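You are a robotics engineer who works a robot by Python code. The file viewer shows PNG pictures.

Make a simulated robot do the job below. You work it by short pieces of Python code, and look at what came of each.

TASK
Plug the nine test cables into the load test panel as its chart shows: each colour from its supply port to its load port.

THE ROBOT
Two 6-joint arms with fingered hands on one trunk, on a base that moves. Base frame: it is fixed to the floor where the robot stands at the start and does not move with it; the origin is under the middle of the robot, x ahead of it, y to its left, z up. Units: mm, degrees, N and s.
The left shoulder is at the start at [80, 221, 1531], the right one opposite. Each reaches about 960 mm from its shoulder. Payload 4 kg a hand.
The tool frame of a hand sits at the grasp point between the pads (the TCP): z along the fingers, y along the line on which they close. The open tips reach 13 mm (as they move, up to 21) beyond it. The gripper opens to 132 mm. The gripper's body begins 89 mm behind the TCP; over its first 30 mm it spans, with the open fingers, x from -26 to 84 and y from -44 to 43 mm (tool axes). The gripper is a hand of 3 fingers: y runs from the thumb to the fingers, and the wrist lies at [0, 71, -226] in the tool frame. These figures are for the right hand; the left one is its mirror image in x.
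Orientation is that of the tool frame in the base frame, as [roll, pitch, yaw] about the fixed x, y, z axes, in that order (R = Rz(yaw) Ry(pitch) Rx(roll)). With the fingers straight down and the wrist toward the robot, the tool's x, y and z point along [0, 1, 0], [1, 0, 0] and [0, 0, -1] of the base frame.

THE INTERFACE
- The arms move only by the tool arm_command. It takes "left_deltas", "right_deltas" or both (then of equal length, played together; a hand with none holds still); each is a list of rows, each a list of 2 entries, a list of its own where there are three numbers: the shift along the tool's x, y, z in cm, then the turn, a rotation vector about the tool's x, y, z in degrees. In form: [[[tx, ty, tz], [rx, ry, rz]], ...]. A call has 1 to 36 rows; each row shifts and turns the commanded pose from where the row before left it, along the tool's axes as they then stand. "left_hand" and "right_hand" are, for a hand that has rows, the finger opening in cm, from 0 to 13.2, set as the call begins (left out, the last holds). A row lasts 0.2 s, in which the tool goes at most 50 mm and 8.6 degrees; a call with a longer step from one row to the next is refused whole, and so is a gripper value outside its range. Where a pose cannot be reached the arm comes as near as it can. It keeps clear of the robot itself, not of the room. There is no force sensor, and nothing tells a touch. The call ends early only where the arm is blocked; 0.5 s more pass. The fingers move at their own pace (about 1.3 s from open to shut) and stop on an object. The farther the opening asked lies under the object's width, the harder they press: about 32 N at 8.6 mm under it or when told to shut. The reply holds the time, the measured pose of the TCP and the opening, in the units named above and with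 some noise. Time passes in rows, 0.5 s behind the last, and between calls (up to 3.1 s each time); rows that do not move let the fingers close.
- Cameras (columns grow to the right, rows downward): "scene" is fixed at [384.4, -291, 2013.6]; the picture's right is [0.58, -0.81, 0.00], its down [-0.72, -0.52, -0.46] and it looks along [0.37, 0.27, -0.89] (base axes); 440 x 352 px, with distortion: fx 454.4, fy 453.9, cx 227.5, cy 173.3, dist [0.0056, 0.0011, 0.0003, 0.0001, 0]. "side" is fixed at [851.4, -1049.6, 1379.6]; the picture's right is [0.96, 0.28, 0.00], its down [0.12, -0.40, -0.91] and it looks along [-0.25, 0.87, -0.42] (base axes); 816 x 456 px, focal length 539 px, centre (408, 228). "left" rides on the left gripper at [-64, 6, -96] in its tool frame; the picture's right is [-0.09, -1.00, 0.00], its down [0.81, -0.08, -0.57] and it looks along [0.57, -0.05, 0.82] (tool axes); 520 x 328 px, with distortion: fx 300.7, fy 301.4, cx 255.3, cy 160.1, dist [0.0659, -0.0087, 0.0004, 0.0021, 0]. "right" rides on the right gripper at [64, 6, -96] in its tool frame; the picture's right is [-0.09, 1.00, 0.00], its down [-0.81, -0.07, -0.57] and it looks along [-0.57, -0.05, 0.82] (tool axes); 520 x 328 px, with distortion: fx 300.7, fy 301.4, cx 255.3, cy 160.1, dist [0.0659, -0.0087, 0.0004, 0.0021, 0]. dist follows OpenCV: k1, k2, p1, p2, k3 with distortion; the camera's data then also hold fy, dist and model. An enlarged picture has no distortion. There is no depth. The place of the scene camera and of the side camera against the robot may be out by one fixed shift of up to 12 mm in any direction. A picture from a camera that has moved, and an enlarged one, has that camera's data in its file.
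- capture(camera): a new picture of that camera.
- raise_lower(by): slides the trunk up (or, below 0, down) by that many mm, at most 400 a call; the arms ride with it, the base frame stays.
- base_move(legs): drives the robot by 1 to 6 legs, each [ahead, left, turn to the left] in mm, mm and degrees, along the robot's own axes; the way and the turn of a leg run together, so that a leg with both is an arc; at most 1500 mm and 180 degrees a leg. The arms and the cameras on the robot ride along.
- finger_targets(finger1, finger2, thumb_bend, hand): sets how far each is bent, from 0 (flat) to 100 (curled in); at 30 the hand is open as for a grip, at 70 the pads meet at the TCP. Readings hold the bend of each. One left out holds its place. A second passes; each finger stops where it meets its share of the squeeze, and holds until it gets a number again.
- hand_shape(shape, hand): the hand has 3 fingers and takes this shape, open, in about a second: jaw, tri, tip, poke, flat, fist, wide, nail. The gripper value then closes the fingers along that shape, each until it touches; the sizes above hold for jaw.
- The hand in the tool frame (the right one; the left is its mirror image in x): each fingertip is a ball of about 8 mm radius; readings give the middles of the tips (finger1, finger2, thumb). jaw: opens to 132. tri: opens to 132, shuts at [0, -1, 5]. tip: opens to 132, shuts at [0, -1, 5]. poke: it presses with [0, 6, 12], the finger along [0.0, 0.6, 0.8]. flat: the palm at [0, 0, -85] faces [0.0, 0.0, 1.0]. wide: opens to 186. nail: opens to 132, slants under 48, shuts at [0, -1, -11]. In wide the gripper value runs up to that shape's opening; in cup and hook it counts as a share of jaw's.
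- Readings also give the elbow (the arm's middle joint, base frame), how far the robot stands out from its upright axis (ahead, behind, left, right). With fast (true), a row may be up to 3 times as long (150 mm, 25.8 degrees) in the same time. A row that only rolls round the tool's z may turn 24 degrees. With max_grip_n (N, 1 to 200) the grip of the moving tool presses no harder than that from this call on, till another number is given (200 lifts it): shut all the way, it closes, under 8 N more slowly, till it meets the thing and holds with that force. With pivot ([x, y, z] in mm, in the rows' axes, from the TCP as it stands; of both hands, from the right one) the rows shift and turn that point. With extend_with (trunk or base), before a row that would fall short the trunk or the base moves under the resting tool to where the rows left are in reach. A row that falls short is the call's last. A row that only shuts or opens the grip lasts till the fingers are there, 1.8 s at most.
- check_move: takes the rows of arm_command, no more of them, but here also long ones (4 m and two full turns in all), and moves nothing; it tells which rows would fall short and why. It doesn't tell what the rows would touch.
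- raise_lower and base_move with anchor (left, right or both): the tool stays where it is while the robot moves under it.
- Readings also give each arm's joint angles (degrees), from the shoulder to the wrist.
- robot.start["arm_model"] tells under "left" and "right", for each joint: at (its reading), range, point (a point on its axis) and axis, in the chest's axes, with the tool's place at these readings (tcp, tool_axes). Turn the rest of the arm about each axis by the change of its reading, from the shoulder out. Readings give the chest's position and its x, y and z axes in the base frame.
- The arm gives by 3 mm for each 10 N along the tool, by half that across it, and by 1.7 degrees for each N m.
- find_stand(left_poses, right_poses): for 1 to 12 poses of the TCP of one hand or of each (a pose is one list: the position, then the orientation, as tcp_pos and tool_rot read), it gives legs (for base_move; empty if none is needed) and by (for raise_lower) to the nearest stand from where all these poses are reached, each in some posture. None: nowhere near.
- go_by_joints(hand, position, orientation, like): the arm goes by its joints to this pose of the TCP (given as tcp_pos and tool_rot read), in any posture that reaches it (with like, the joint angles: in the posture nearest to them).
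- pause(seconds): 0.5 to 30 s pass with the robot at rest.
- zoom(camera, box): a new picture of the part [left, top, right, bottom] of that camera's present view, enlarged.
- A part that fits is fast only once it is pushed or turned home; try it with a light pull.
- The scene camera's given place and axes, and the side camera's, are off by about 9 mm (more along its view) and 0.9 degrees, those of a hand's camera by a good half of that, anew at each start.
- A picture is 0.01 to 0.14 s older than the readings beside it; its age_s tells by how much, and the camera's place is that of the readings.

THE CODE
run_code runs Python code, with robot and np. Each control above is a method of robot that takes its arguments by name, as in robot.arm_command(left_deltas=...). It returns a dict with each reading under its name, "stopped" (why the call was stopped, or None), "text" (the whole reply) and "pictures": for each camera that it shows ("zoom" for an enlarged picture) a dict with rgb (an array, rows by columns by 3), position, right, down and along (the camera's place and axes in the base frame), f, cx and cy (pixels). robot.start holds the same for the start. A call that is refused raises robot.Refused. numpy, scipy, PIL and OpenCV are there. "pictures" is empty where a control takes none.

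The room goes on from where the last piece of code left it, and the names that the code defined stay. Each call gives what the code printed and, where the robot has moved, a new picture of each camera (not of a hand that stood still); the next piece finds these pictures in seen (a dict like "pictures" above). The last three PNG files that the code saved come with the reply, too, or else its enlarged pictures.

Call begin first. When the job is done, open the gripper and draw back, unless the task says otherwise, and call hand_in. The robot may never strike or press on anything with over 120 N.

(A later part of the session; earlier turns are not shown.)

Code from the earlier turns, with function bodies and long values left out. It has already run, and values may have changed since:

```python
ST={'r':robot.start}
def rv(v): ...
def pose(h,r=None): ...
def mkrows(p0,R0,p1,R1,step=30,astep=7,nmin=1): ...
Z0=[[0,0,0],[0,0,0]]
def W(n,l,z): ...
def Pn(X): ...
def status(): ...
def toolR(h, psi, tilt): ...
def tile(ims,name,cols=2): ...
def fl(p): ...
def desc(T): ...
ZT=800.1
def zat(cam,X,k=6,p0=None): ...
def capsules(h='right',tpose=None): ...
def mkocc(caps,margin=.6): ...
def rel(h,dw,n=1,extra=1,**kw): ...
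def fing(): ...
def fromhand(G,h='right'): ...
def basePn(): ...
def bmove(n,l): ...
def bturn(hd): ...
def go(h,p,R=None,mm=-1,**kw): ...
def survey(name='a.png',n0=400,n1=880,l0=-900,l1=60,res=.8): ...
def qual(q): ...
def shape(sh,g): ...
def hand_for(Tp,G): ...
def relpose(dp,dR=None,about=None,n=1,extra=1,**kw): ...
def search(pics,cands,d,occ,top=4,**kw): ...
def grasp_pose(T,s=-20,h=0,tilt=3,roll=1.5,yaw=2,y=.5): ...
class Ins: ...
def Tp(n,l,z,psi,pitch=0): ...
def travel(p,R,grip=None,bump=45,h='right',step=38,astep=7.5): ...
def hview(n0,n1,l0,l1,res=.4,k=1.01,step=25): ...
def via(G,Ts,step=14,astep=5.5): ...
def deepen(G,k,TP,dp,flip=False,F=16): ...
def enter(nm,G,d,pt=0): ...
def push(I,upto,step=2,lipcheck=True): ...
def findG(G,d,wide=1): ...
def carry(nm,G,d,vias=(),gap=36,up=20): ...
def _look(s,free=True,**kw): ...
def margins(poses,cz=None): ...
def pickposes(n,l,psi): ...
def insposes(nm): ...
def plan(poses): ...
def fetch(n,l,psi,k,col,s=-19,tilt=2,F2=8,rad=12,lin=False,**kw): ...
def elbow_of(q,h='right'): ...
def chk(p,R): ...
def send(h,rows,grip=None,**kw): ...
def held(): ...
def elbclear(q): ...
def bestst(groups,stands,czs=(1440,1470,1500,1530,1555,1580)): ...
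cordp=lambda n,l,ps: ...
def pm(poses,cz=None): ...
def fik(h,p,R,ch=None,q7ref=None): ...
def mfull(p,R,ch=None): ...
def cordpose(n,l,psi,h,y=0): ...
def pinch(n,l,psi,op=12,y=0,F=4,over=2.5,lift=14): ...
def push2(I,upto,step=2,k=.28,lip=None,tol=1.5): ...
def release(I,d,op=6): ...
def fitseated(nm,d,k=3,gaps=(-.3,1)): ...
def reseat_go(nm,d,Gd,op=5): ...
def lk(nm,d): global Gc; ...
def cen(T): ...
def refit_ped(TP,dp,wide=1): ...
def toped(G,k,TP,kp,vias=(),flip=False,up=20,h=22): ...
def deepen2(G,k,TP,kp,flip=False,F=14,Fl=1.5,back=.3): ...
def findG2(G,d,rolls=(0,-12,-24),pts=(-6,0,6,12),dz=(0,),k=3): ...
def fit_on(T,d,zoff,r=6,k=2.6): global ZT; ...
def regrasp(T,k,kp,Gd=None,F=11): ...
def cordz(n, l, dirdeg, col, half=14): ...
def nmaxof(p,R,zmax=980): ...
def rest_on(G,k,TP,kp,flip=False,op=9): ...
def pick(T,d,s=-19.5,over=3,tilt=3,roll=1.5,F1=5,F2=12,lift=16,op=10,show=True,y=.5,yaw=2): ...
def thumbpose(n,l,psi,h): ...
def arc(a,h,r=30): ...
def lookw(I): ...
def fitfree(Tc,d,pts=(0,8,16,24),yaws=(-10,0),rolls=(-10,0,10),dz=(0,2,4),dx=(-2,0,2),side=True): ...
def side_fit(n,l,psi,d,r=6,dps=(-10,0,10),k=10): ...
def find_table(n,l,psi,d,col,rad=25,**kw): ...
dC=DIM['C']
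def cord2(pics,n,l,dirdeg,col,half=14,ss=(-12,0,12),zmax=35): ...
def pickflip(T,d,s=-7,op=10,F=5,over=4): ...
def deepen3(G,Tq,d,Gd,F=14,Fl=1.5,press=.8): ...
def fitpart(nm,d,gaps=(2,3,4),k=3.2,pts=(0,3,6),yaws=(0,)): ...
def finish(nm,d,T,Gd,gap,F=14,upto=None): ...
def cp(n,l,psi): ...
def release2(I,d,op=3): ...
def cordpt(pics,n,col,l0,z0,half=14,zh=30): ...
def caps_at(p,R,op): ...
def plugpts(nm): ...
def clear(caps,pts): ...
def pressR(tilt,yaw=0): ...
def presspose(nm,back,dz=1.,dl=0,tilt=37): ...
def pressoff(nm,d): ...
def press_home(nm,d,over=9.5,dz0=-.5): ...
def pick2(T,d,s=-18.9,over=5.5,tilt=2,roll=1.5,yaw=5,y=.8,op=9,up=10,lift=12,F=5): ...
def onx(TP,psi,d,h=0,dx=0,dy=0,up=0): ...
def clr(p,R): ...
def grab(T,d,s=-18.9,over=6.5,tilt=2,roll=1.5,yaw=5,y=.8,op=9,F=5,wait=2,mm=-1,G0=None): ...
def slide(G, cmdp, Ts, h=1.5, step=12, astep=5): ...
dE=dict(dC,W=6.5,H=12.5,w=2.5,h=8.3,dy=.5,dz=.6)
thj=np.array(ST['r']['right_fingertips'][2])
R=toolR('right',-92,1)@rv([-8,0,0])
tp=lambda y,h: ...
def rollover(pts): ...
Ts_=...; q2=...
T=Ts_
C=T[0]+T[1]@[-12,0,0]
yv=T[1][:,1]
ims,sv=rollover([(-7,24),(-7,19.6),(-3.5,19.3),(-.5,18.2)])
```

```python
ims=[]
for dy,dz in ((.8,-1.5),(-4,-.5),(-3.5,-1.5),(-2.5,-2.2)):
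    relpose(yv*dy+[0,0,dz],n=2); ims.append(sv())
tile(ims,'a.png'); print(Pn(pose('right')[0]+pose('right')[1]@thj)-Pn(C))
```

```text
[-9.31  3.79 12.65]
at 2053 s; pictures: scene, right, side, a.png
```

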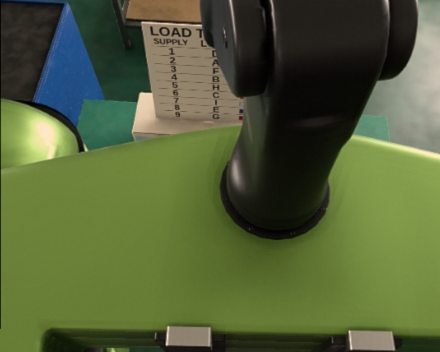

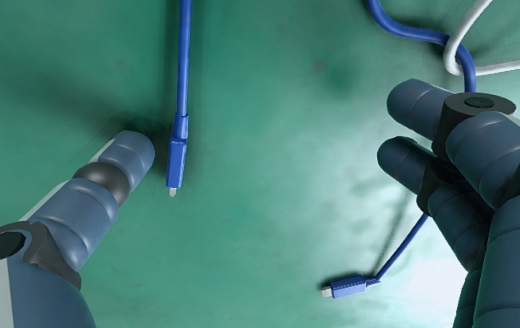

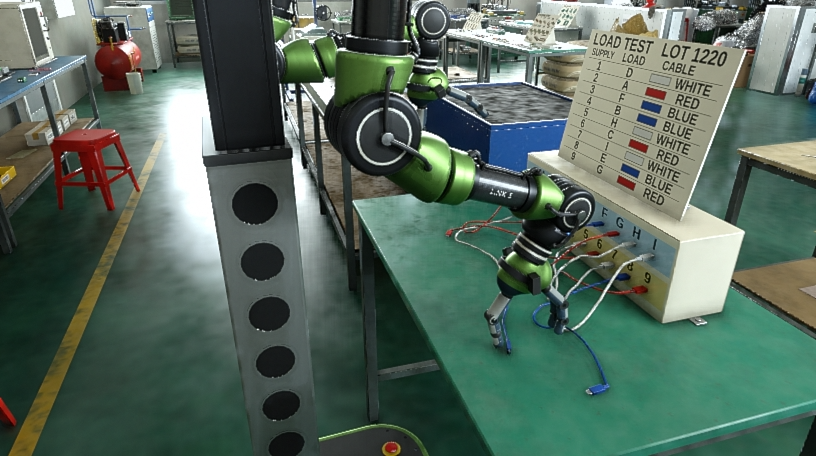

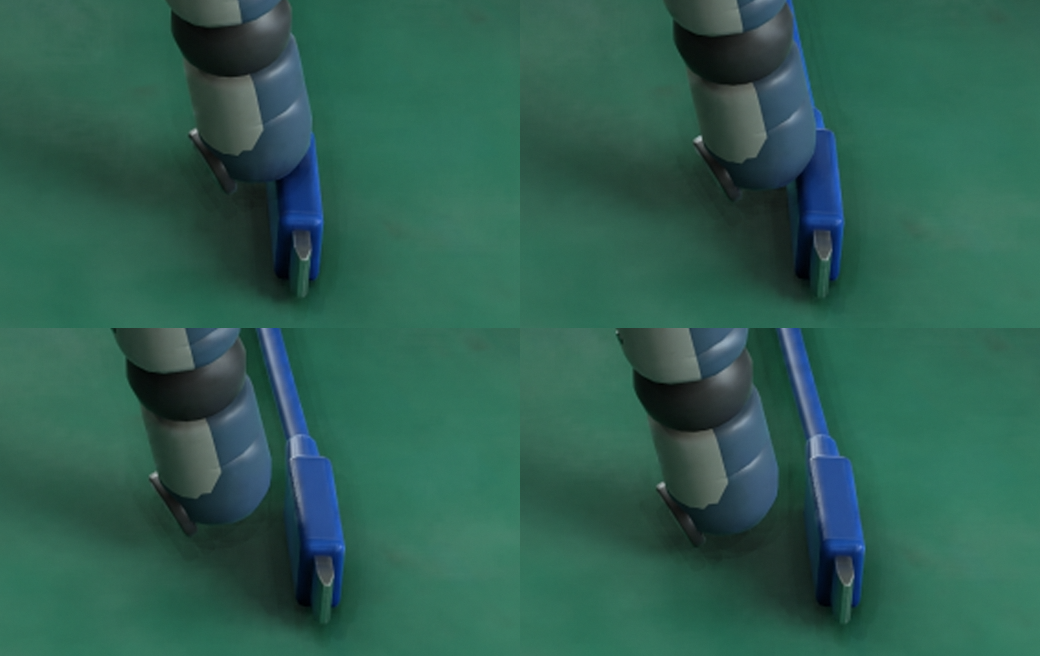

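```python
rel('right',[0,0,14],n=2)
T,q,i0=fit_on((T[0]+yv*7,T[1]@rv([0,0,6])),dE,0,r=6)
C=T[0]+T[1]@[-12,0,0]; C[2]=ZT; yv=T[1][:,1]
thj=np.array(ST['r']['right_fingertips'][2]); print(thj)
go('right',*tp(-2.5,25),step=5); send('right',[Z0]); go('right',*tp(-2.5,22),step=5); send('right',[Z0])
T2,q,i1=fit_on(T,dE,0,r=3)
b=pose('right')[0]+pose('right')[1]@thj; print('ball in plug frame',(T2[1].T@(b-T2[0])).round(1))
tile([i0,i1,sv()],'a.png')
```

```text
on ped pos [ 532.49 -684.83  806.4 ] yaw -111.1 pitch(up+) 0.0 roll 0.9 [0.9] inhand [-21.   -45.61  25.07] rot(roll,pitch,yaw in plug axes) [ -6.99  -0.57 -19.  ]
[  0.4 -54.1   4.4]
on ped pos [ 532.53 -683.98  806.37] yaw -110.6 pitch(up+) -0.1 roll 0.4 [0.75] inhand [ -9.87 -59.55  20.76] rot(roll,pitch,yaw in plug axes) [ -7.8   -0.14 -18.73]
ball in plug frame [-11.1  -0.4  16.7]
at 2057 s; pictures: scene, right, side, a.png
```

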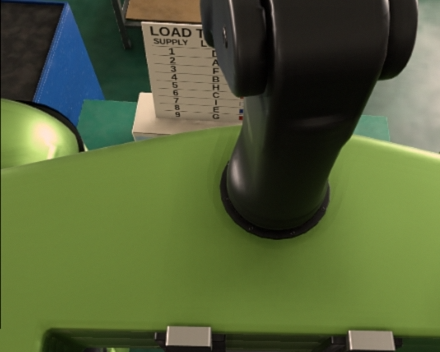

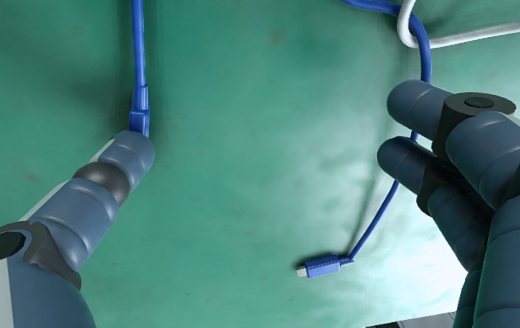

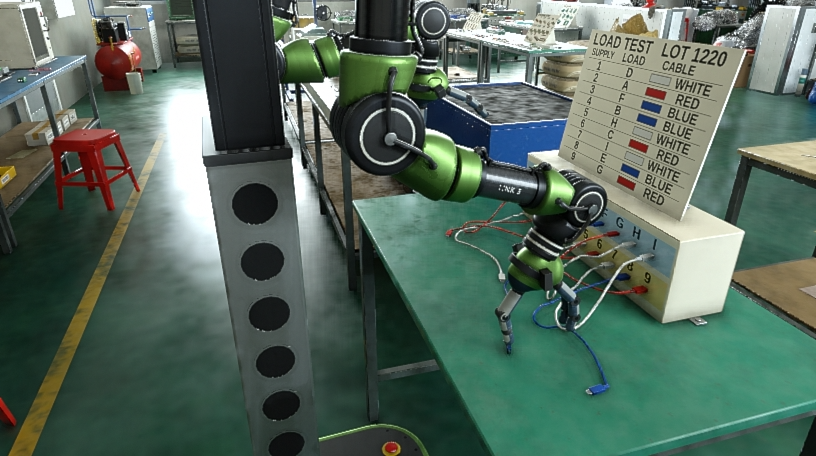

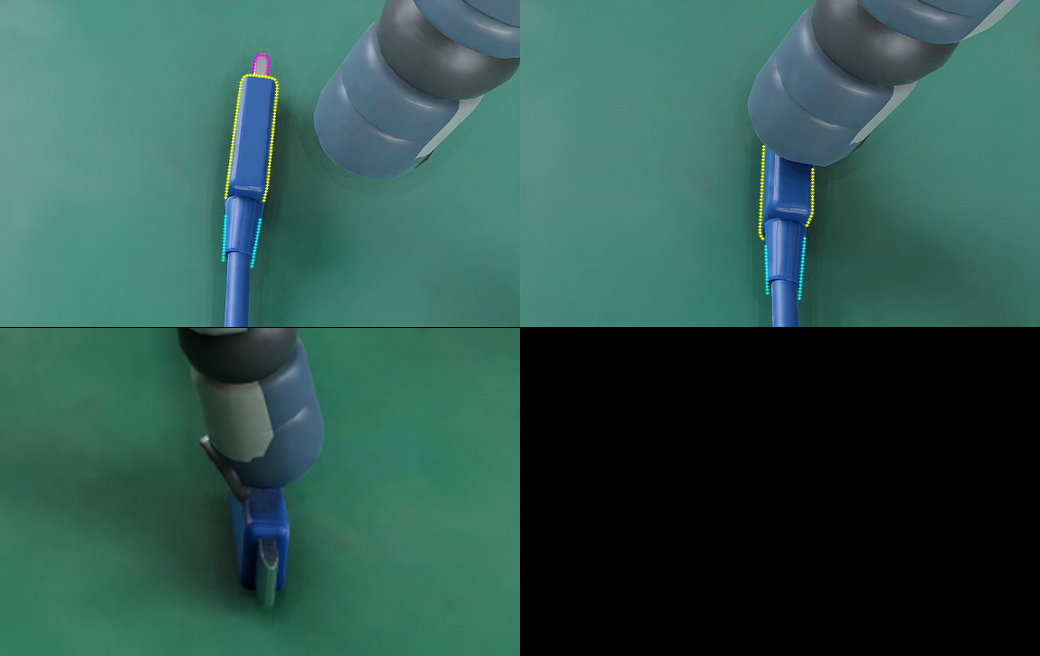

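```python
relpose(yv*-2.2,n=1); relpose(np.array([0,0,-3.8]),n=2); ims=[sv()]
for dy,dz in ((-4,-.3),(-3.5,-1.5),(-2.5,-2.0)):
    relpose(yv*dy+[0,0,dz],n=2); ims.append(sv())
tile(ims,'a.png'); print(Pn(pose('right')[0]+pose('right')[1]@thj)-Pn(C))
```

```text
[-12.2    4.39  15.99]
at 2061 s; pictures: scene, right, side, a.png
```

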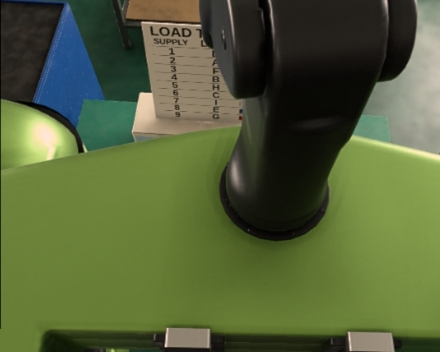

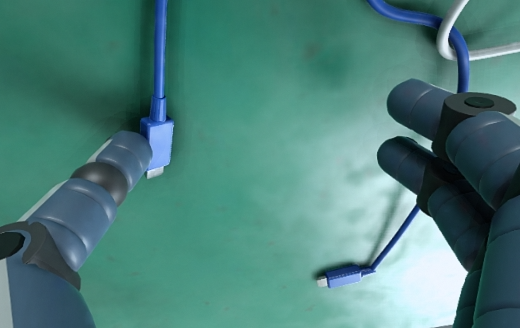

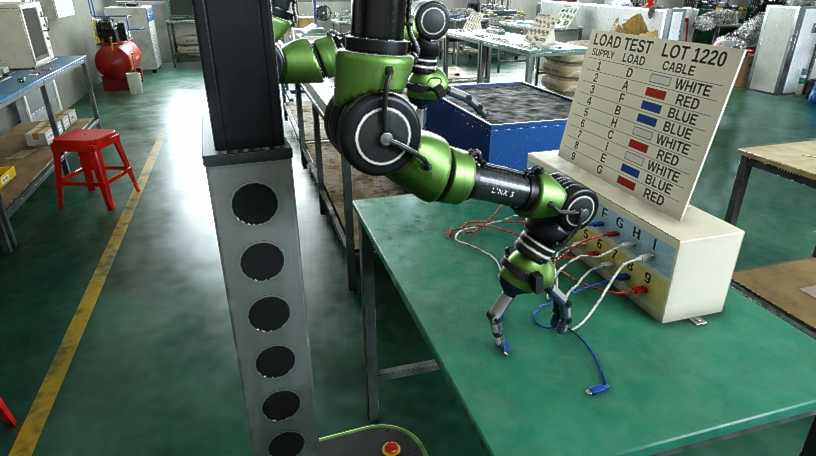

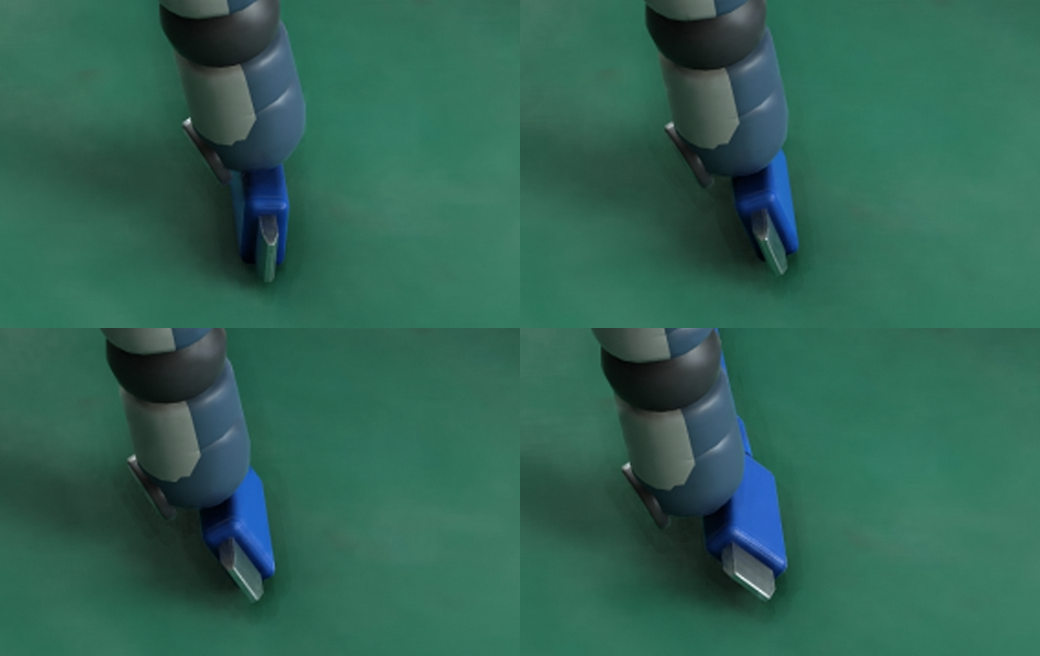

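```python
ims=[]
for dy,dz in ((0,-2),(.5,-1.7)):
    relpose(yv*dy+[0,0,dz],n=2); ims.append(sv())
print(Pn(pose('right')[0]+pose('right')[1]@thj)-Pn(C))
tile(ims,'a.png')
```

```text
[-10.91   5.16   9.72]
at 2062 s; pictures: scene, right, side, a.png
```

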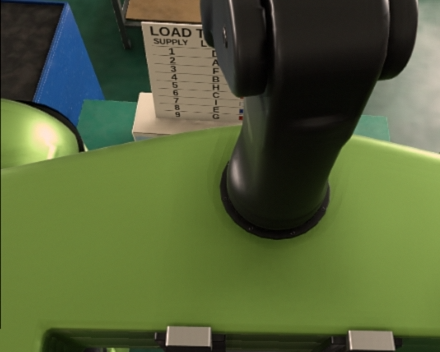

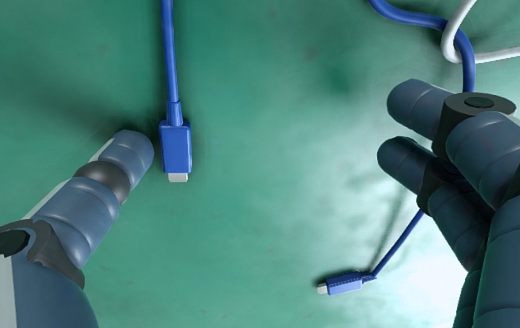

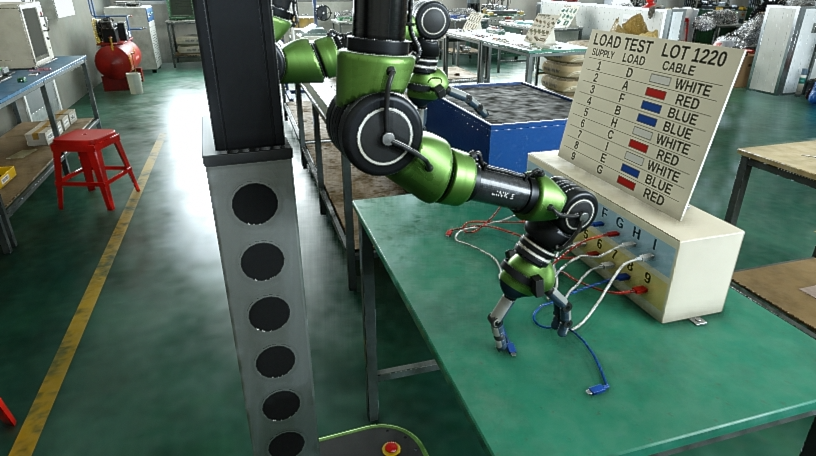

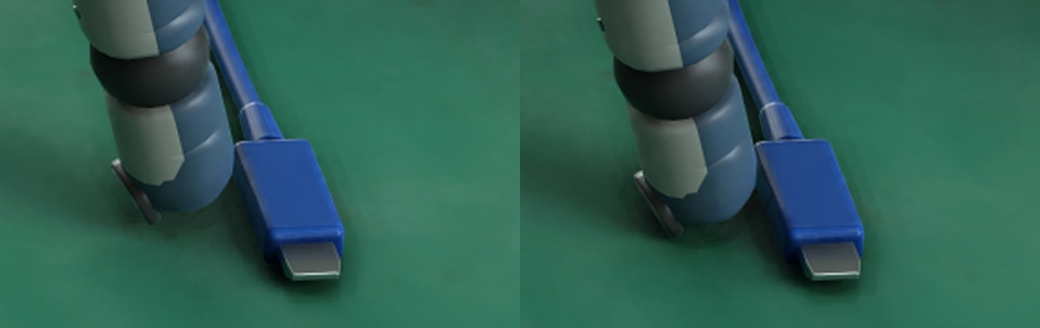

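```python
rel('right',[0,0,45],n=3); shape('nail',24)
go('right',W(542,-660,840),toolR('right',-88,2)@rv([-6,0,0]),step=15); send('right',[Z0])
TP,q,i0=fit_on(Tp(534,-686,803.35,-108),dC,0,r=6)
go('right',W(575,-730,850),toolR('right',-40,2),step=20); go('right',W(600,-795,845),toolR('right',10,2),step=20); send('right',[Z0])
tile([hview(560,680,-860,-740,.3)],'b.png',1)
tile([i0],'a.png'); print(status())
```

```text
on ped pos [ 538.97 -686.76  803.47] yaw -103.0 pitch(up+) 0.1 roll -0.1 [0.94] inhand [-26.17  -7.76  36.45] rot(roll,pitch,yaw in plug axes) [ -6.53   0.87 -15.05]
left [ 587.68 -258.05 1074.  ] [147.5, -0.2, 119.8] w 131.8 q [-4.9, -29.2, 0.0, 136.9, -0.2, -115.2, -0.2]
right [ 600.18 -794.05  844.5 ] [-179.8, 1.9, -137.9] w 24.6 q [11.7, -19.5, 0.0, 91.3, -42.8, -62.5, -90.9]
base [477.8, -257.2, 34.8] chest [479.9, -257.0, 1579.8] t 2073.1
None
at 2073 s; pictures: scene, right, side, b.png, a.png
```

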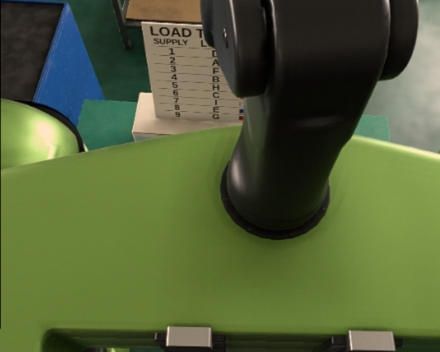

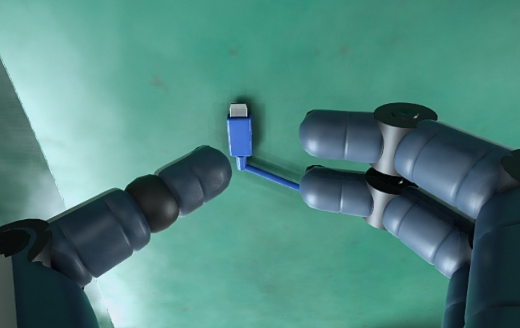

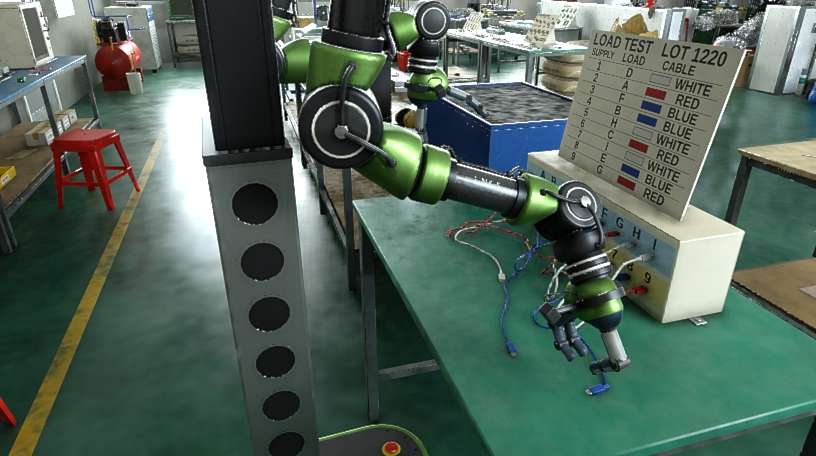

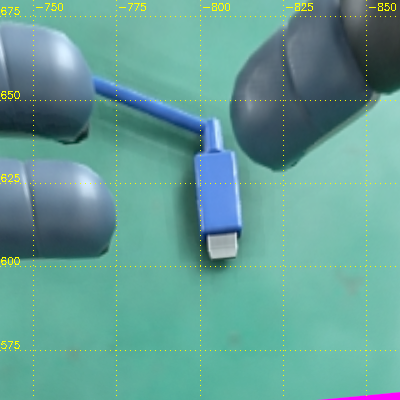

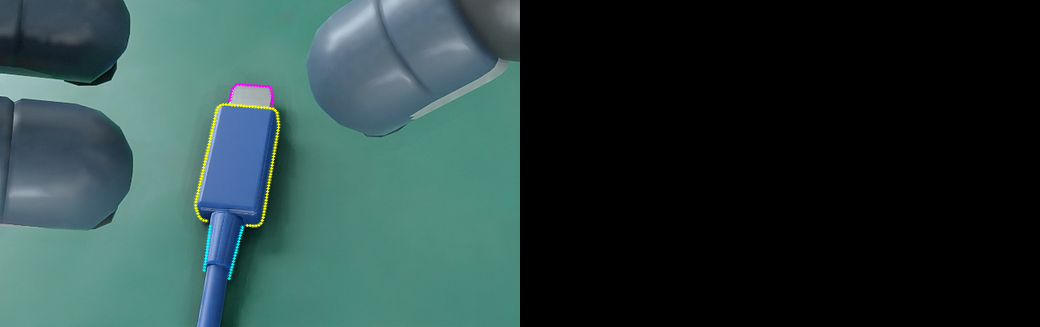

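```python
T,q,i0=fit_on(Tp(607,-806,803.35,-174),dC,0,r=6)
T,G,cmdp,ims=grab(T,dC,s=-7.5,yaw=183,tilt=1.5,y=-.5,over=6)
tile([i0]+ims,'a.png')
```

```text
on ped pos [ 609.19 -806.38  803.28] yaw -174.8 pitch(up+) 0.7 roll 0.0 [0.92] inhand [ -5.38 -13.55  41.47] rot(roll,pitch,yaw in plug axes) [  4.01  -0.16 175.3 ]
on ped pos [ 610.07 -806.18  803.33] yaw -174.8 pitch(up+) 0.5 roll 0.0 [0.95] inhand [ 7.84 -0.44 12.37] rot(roll,pitch,yaw in plug axes) [  3.38  -2.73 176.84]
on ped pos [ 609.65 -806.36  803.35] yaw -175.1 pitch(up+) 0.4 roll 0.0 [0.94] inhand [ 7.58  1.1  -1.2 ] rot(roll,pitch,yaw in plug axes) [  3.22  -1.78 176.68]
on ped pos [ 609.87 -805.73  803.42] yaw -174.9 pitch(up+) -0.7 roll 0.0 [0.99] inhand [ 7.88  0.38 -5.41] rot(roll,pitch,yaw in plug axes) [  1.05  -2.86 177.16]
down z 798.2
inhand [ 8.82 -0.63 -7.4 ] rot(roll,pitch,yaw in plug axes) [  1.22  -3.84 176.82] [0.98] w 12.2 tips [[12.3, 11.4, -12.0], [-11.7, 11.2, -12.3], [0.5, -13.9, -13.6]]
at 2079 s; pictures: scene, right, side, a.png
```

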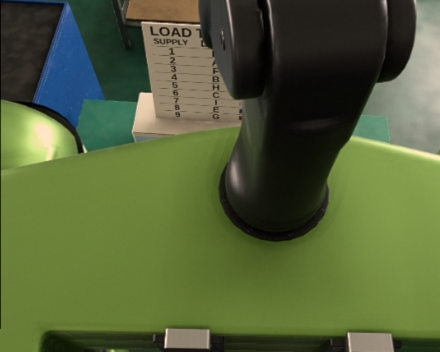

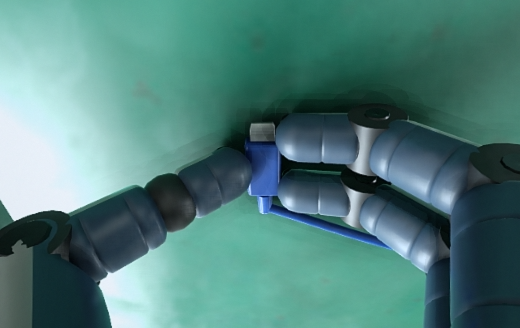

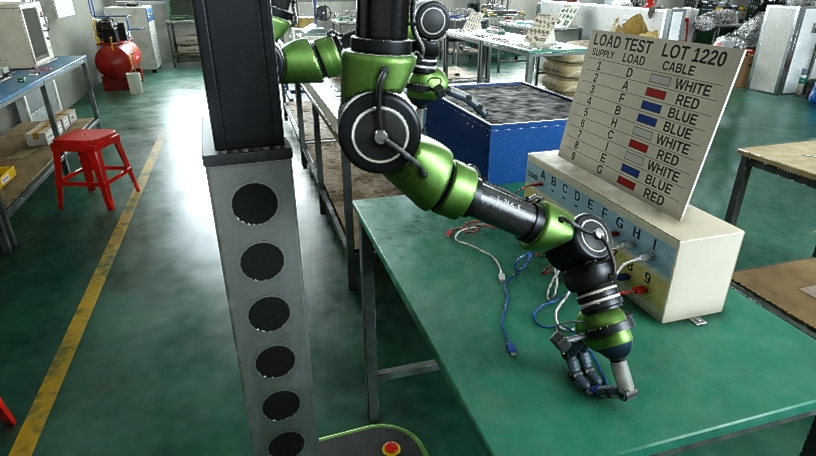

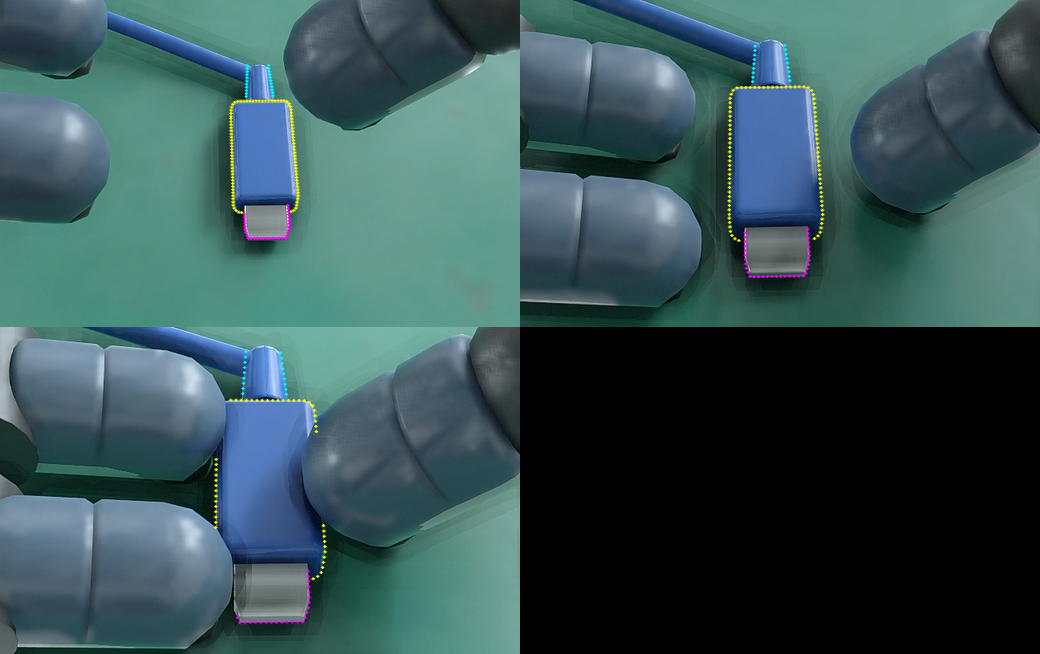

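```python
Ts=[Tp(560,-785,803.35,-200),Tp(538,-745,803.35,-230),Tp(545,-712,803.35,-262),Tp(552,-706,803.35,-275)]
print(pm([hand_for(t,G) for t in Ts]))
slide(G,cmdp,Ts,h=1.5,step=13,astep=5)
G,q,i0=findG(G,dC); print(desc(fromhand(G)))
tile([i0,zat('side',W(590,-710,805),4)['rgb'][64:392,148:668]],'b.png')
```

```text
[18, 20, 10, 9]
[ 550.94 -715.18  797.  ] w 8.6 tips [[11.8, 10.8, -10.9], [-11.7, 11.9, -10.8], [0.0, -12.4, -13.4]]
inhand [ 8.59 -1.04 -5.49] rot(roll,pitch,yaw in plug axes) [  1.67  -8.26 178.47] [0.97] w 8.6 tips [[11.8, 10.8, -10.9], [-11.7, 11.9, -10.8], [0.0, -12.4, -13.4]]
pos [ 550.35 -706.44  802.32] yaw 86.8 pitch(up+) -0.2 roll -3.6
at 2084 s; pictures: scene, right, side, b.png
```

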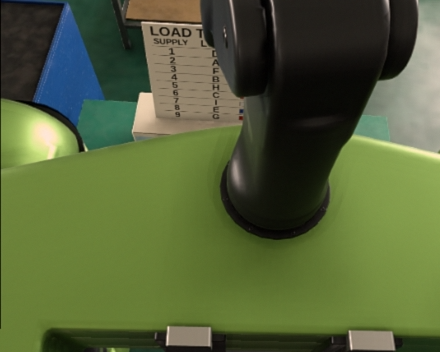

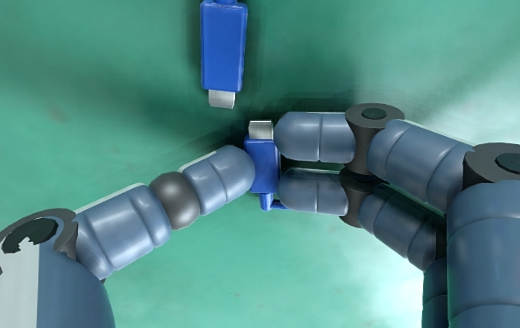

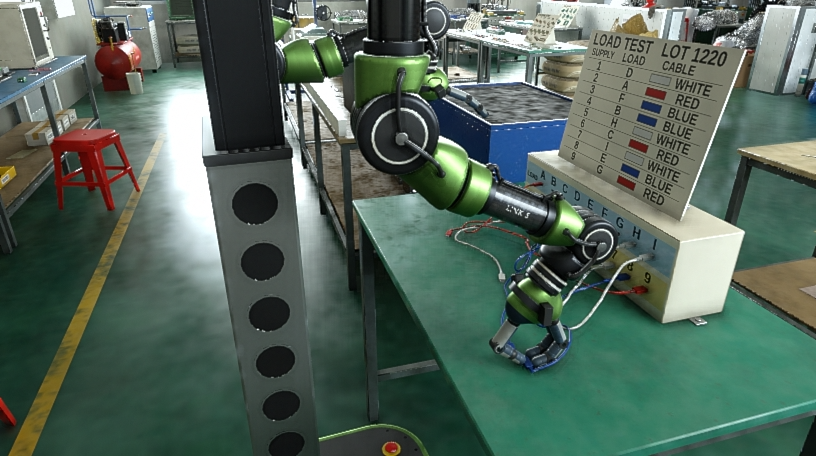

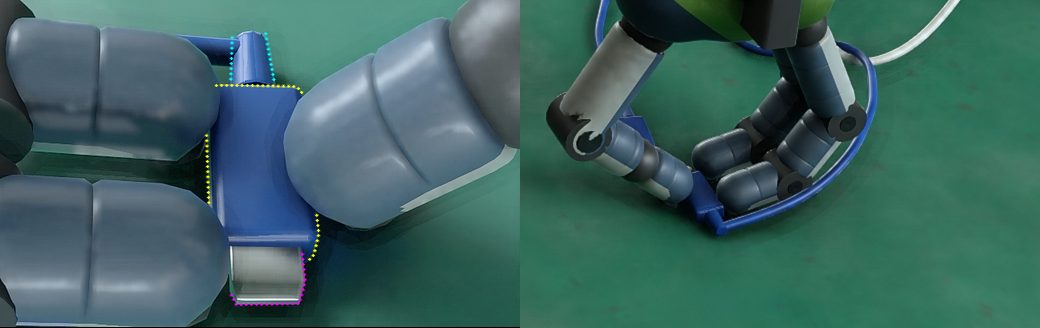

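```python
rel('right',[0,0,2]); send('right',[Z0]*2,grip=22,max_grip_n=200); rel('right',[0,0,36],n=4)
tile([hview(500,640,-790,-650,.3)],'b.png',1)
survey('a.png',480,760,-860,-520,.4); print(status())
```

```text
left [ 587.67 -256.75 1072.1 ] [147.6, -0.2, 119.9] w 131.8 q [-4.9, -29.2, 0.0, 136.9, -0.2, -115.2, -0.2]
right [ 551.1  -713.98  836.5 ] [-178.4, 1.3, 120.2] w 22.2 q [7.5, -12.4, 0.0, 83.7, -3.2, -112.8, -2.5]
base [477.8, -257.2, 34.8] chest [480.1, -256.4, 1579.4] t 2087.9
None
at 2088 s; pictures: scene, right, side, b.png, a.png
```

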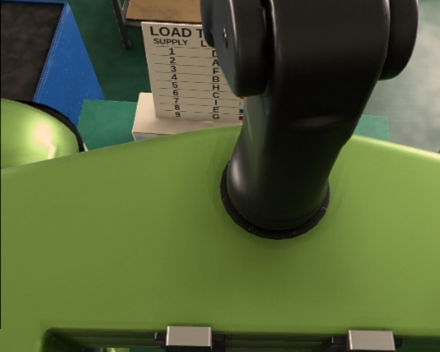

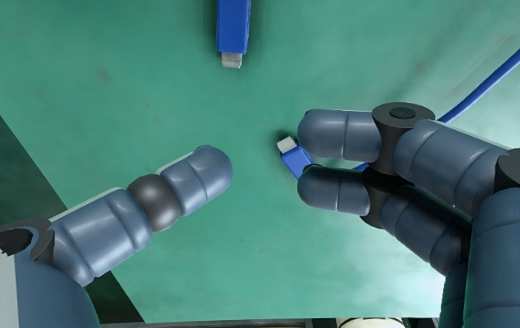

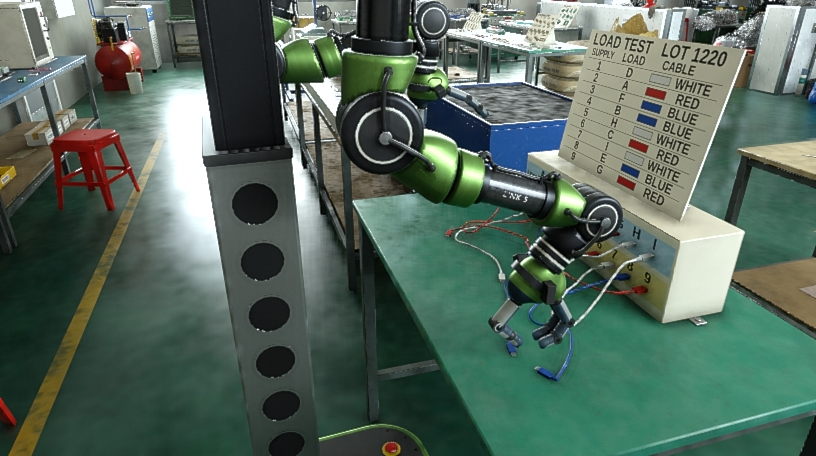

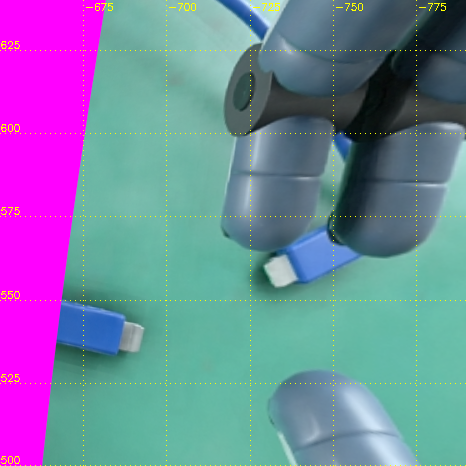

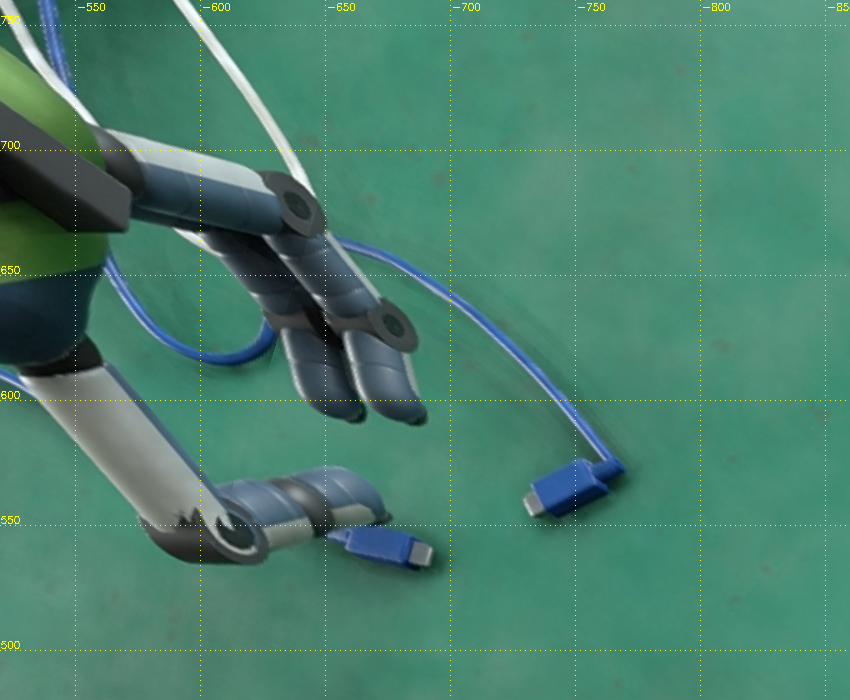

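```python
go('right',W(560,-720,850),toolR('right',-50,2)@rv([-4,0,0]),step=20); go('right',W(590,-720,880),toolR('right',0,2),step=20)
bturn(-10); bmove(240,-440); print(status())
gr={'pick':[pickposes(568,-754,121)],'ped':[pickposes(545,-680,121)],'over':[pickposes(520,-630,110)],'mid':[[(W(600,-620,880),toolR('right',60,4))]],'mid2':[[(W(680,-520,930),toolR('right',10,4))]],'E':[insposes('E')]}
for cz in (1500,1540,1580): bestst(gr,[tuple(basePn().round())],czs=(cz,))
```

```text
base [ 269.76 -471.46  -10.  ]
base [ 237.37 -439.96  -10.3 ]
left [ 598.58 -302.85 1072.7 ] [147.7, -0.1, 107.1] w 131.8 q [-4.9, -29.2, 0.0, 136.9, -0.2, -115.2, -0.2]
right [ 496.26 -753.78  880.  ] [179.9, 2.0, -160.7] w 22.2 q [-7.4, -21.3, 0.0, 99.0, -39.6, -85.5, -73.1]
base [435.3, -245.8, 21.9] chest [438.4, -246.1, 1579.7] t 2095.4
None
(np.float64(237.0), np.float64(-440.0), np.float64(-10.0)) pick 8@1500/0 | ped 17@1500/0 | over 17@1500/0 | mid 37@1500/0 | mid2 -2@1500/0 | E 2@1500/0
(np.float64(237.0), np.float64(-440.0), np.float64(-10.0)) pick 10@1540/0 | ped 18@1540/0 | over 17@1540/0 | mid 38@1540/0 | mid2 -2@1540/0 | E -13@1540/0
(np.float64(237.0), np.float64(-440.0), np.float64(-10.0)) pick 13@1580/0 | ped 18@1580/0 | over 11@1580/0 | mid 34@1580/0 | mid2 -2@1580/0 | E -24@1580/0
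at 2095 s; pictures: scene, right, left, side
```

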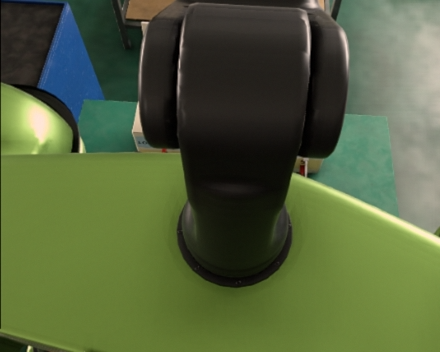

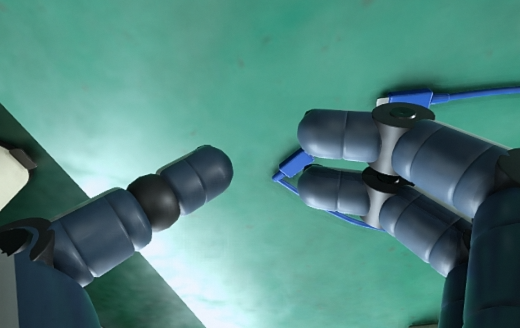

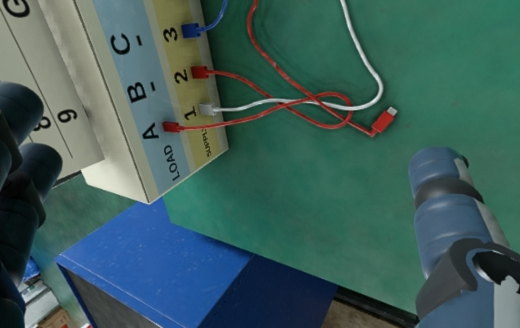

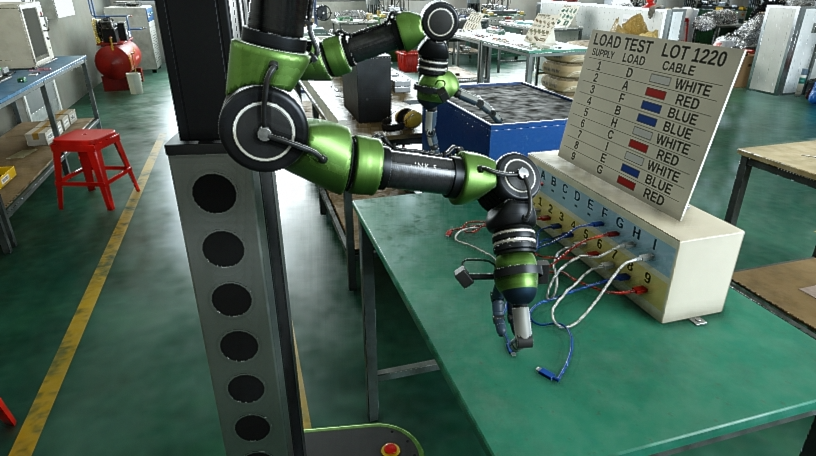

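```python
Tc=Tp(560,-737,803.35,116)
travel(*grasp_pose(Tc,-19,40,2,1.5,5,0),grip=22,bump=30)
T,q,i0=fit_on(Tc,dC,0,r=6); print(status())
TP2,q,i1=fit_on(TP,dC,0,r=6)
tile([i0,i1],'a.png')
```

```text
on ped pos [ 561.79 -739.26  803.33] yaw 117.3 pitch(up+) 0.3 roll 0.1 [1.0] inhand [-16.16  -2.11  37.11] rot(roll,pitch,yaw in plug axes) [ 1.29  2.   -3.55]
left [ 596.68 -301.18 1072.6 ] [147.6, -0.2, 107.1] w 131.8 q [-4.9, -29.2, 0.0, 136.9, -0.2, -115.2, -0.2]
right [ 568.31 -755.9   839.7 ] [-178.7, 2.3, -26.9] w 22.2 q [19.5, -13.4, 0.0, 85.2, 43.6, -58.8, 101.2]
base [435.3, -245.8, 21.9] chest [436.9, -244.7, 1579.3] t 2109.3
None
on ped pos [ 540.28 -686.18  803.36] yaw -103.1 pitch(up+) -0.1 roll 0.0 [0.91] inhand [-72.7  -10.86  39.54] rot(roll,pitch,yaw in plug axes) [  3.27  -0.4  136.  ]
at 2109 s; pictures: scene, right, side, a.png
```

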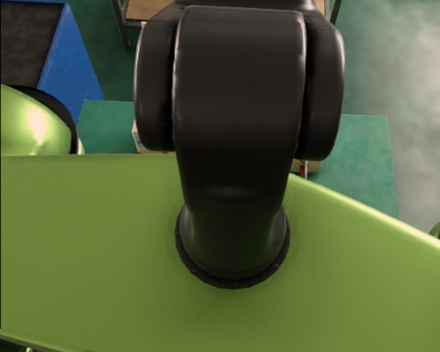

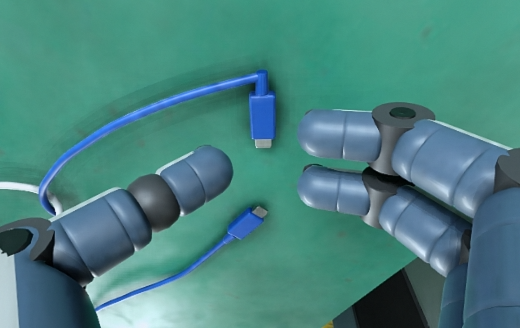

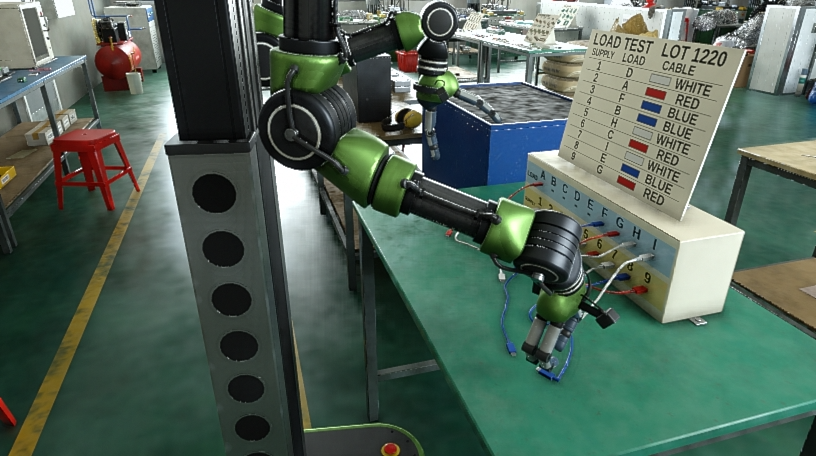

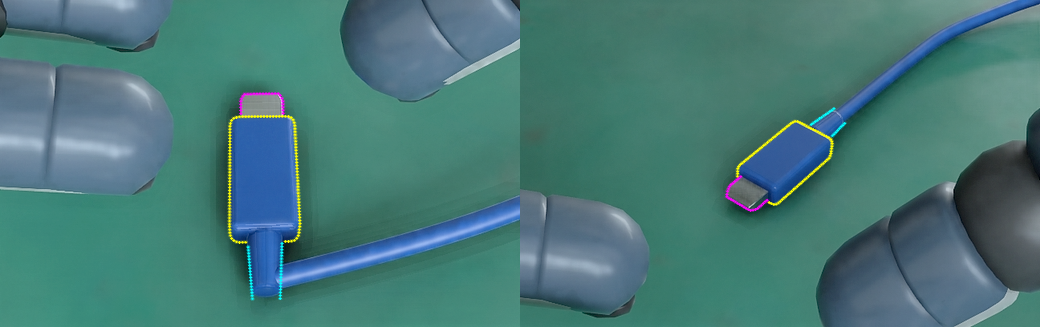

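```python
TP=(0.5*(TP[0]+TP2[0]),TP2[1])
T,G,cmdp,ims=grab(T,dC,s=-18.6)
tile(ims,'a.png')
```

```text
on ped pos [ 560.68 -739.94  803.31] yaw 117.5 pitch(up+) 0.2 roll 0.0 [0.96] inhand [-17.66  -2.21  12.03] rot(roll,pitch,yaw in plug axes) [ 1.14  1.72 -5.  ]
on ped pos [ 561.18 -738.99  803.32] yaw 117.5 pitch(up+) 0.2 roll 0.0 [1.0] inhand [-18.29  -2.    -0.82] rot(roll,pitch,yaw in plug axes) [ 1.53  1.55 -4.86]
on ped pos [ 562.7  -739.3   803.18] yaw 117.7 pitch(up+) -0.2 roll 0.0 [0.97] inhand [-17.45  -1.79  -5.55] rot(roll,pitch,yaw in plug axes) [ 1.86  2.13 -4.64]
down z 797.0
inhand [-17.97  -4.02  -6.11] rot(roll,pitch,yaw in plug axes) [  1.24   2.35 -10.09] [0.98] w 9.9 tips [[11.9, 9.8, -12.1], [-12.2, 9.4, -10.8], [-0.5, -13.0, -13.2]]
at 2115 s; pictures: scene, right, side, a.png
```

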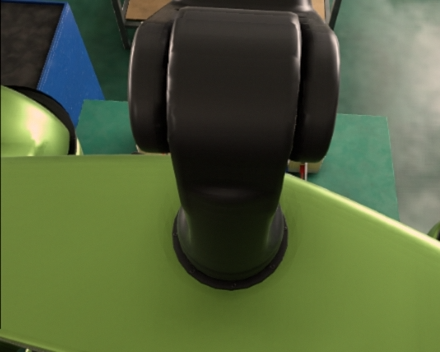

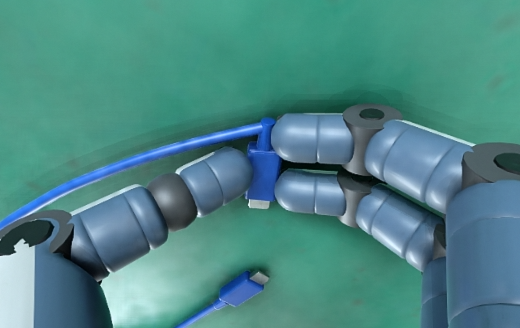

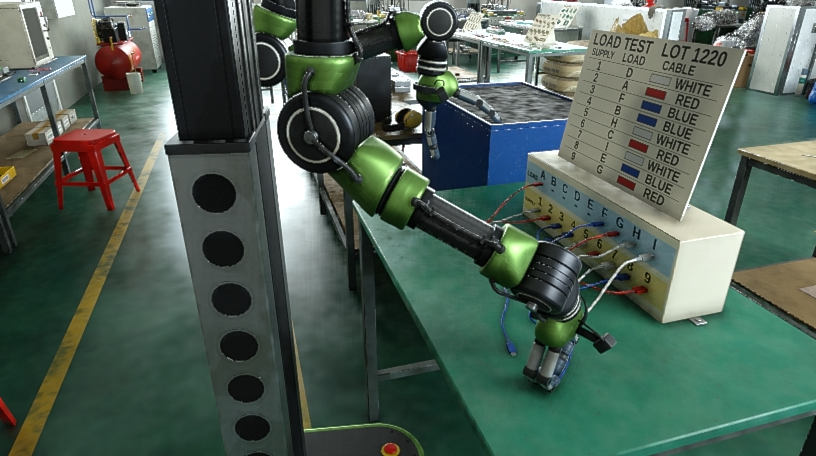

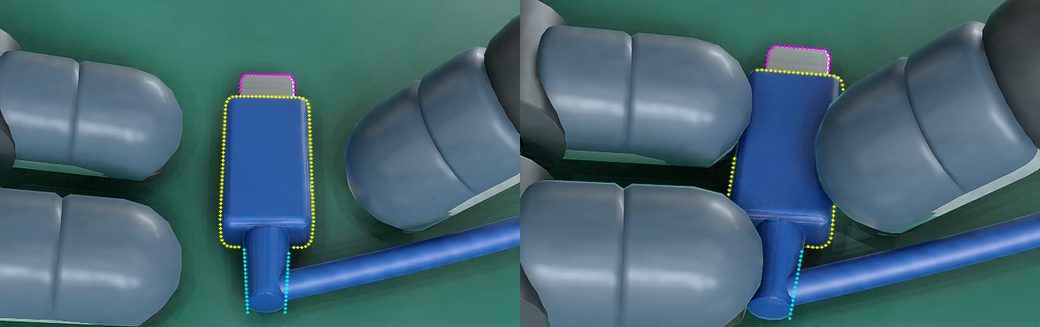

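```python
def hop(G,cmdp,Ts,step=12,astep=5):
    p0,R0=pose('right'); pc=np.array([p0[0],p0[1],cmdp[0][2]]); ps=[hand_for(t,G) for t in Ts]
    p1=np.array([p0[0],p0[1],ps[0][0][2]]); rows=mkrows(pc,R0,p1,R0,step=8); p,R=p1,R0
    for pn,Rn in ps: rows+=mkrows(p,R,pn,Rn,step=step,astep=astep); p,R=pn,Rn
    send('right',rows+[Z0]); print(Pn(pose('right')[0]),Pn(p),fing())
Tq=onx(TP,108,dC,h=5,dx=1,up=2); print(desc(Tq))
Ts=[Tp(548,-675,820,105,2),Tp(568,-612,823,92,2),Tp(541,-655,818,104,2),Tq]
print(pm([hand_for(t,G) for t in Ts]))
hop(G,cmdp,Ts)
G,q,i0=findG(G,dC,.8); print(desc(fromhand(G)))
tile([i0,zat('side',Tq[0]+Tq[1]@[-12,0,0],6)['rgb'][64:392,148:668]],'a.png')
```

```text
pos [ 538.33 -662.43  815.69] yaw 108.0 pitch(up+) 2.0 roll 0.0
[16, 12, 20, 17]
[ 540.76 -679.35  807.3 ] [ 543.2  -679.64  808.16] w 0.1 tips [[12.2, 4.4, -12.1], [-12.1, 5.1, -12.2], [-0.5, -6.8, -13.5]]
inhand [-19.61  -7.19  -2.34] rot(roll,pitch,yaw in plug axes) [  8.09   9.55 -11.7 ] [0.5] w 0.1 tips [[12.2, 4.4, -12.1], [-12.1, 5.1, -12.2], [-0.5, -6.8, -13.5]]
pos [ 537.85 -658.93  811.33] yaw 107.0 pitch(up+) -5.7 roll 6.4
at 2120 s; pictures: scene, right, side, a.png
```

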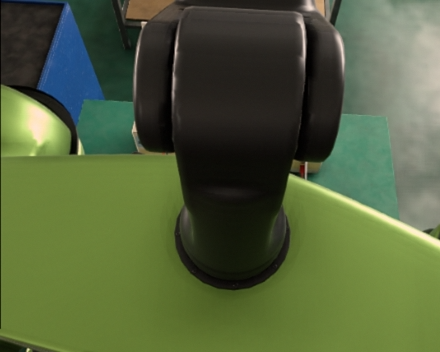

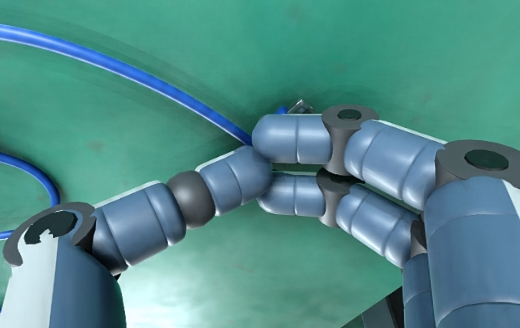

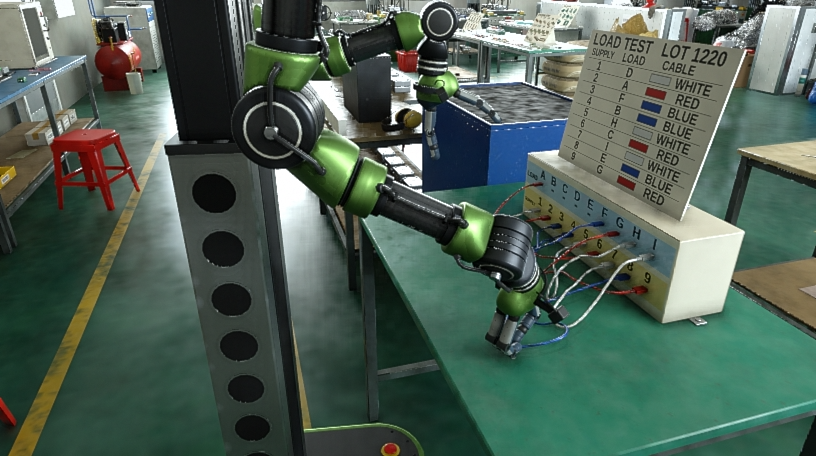

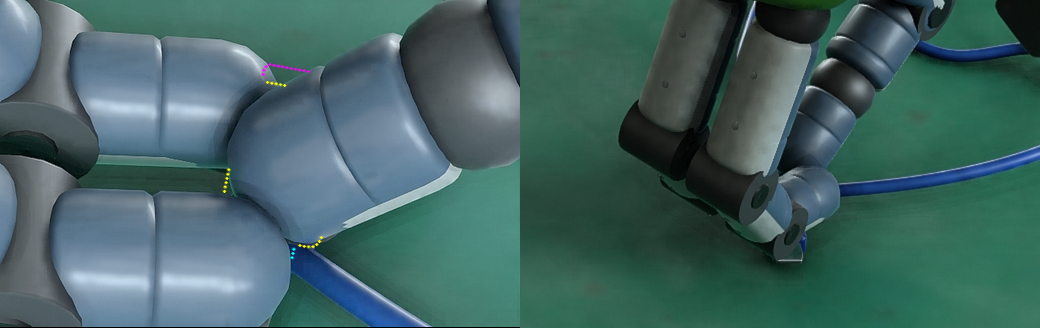

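```python
rel('right',[0,0,38],n=4); send('right',[Z0]*2,grip=26,max_grip_n=200)
tile([fl(zat('right',W(542,-672,805),1.8)),zat('side',W(542,-672,805),7)['rgb'][64:392,148:668]],'a.png')
```

```text
at 2123 s; pictures: scene, right, side, a.png
```

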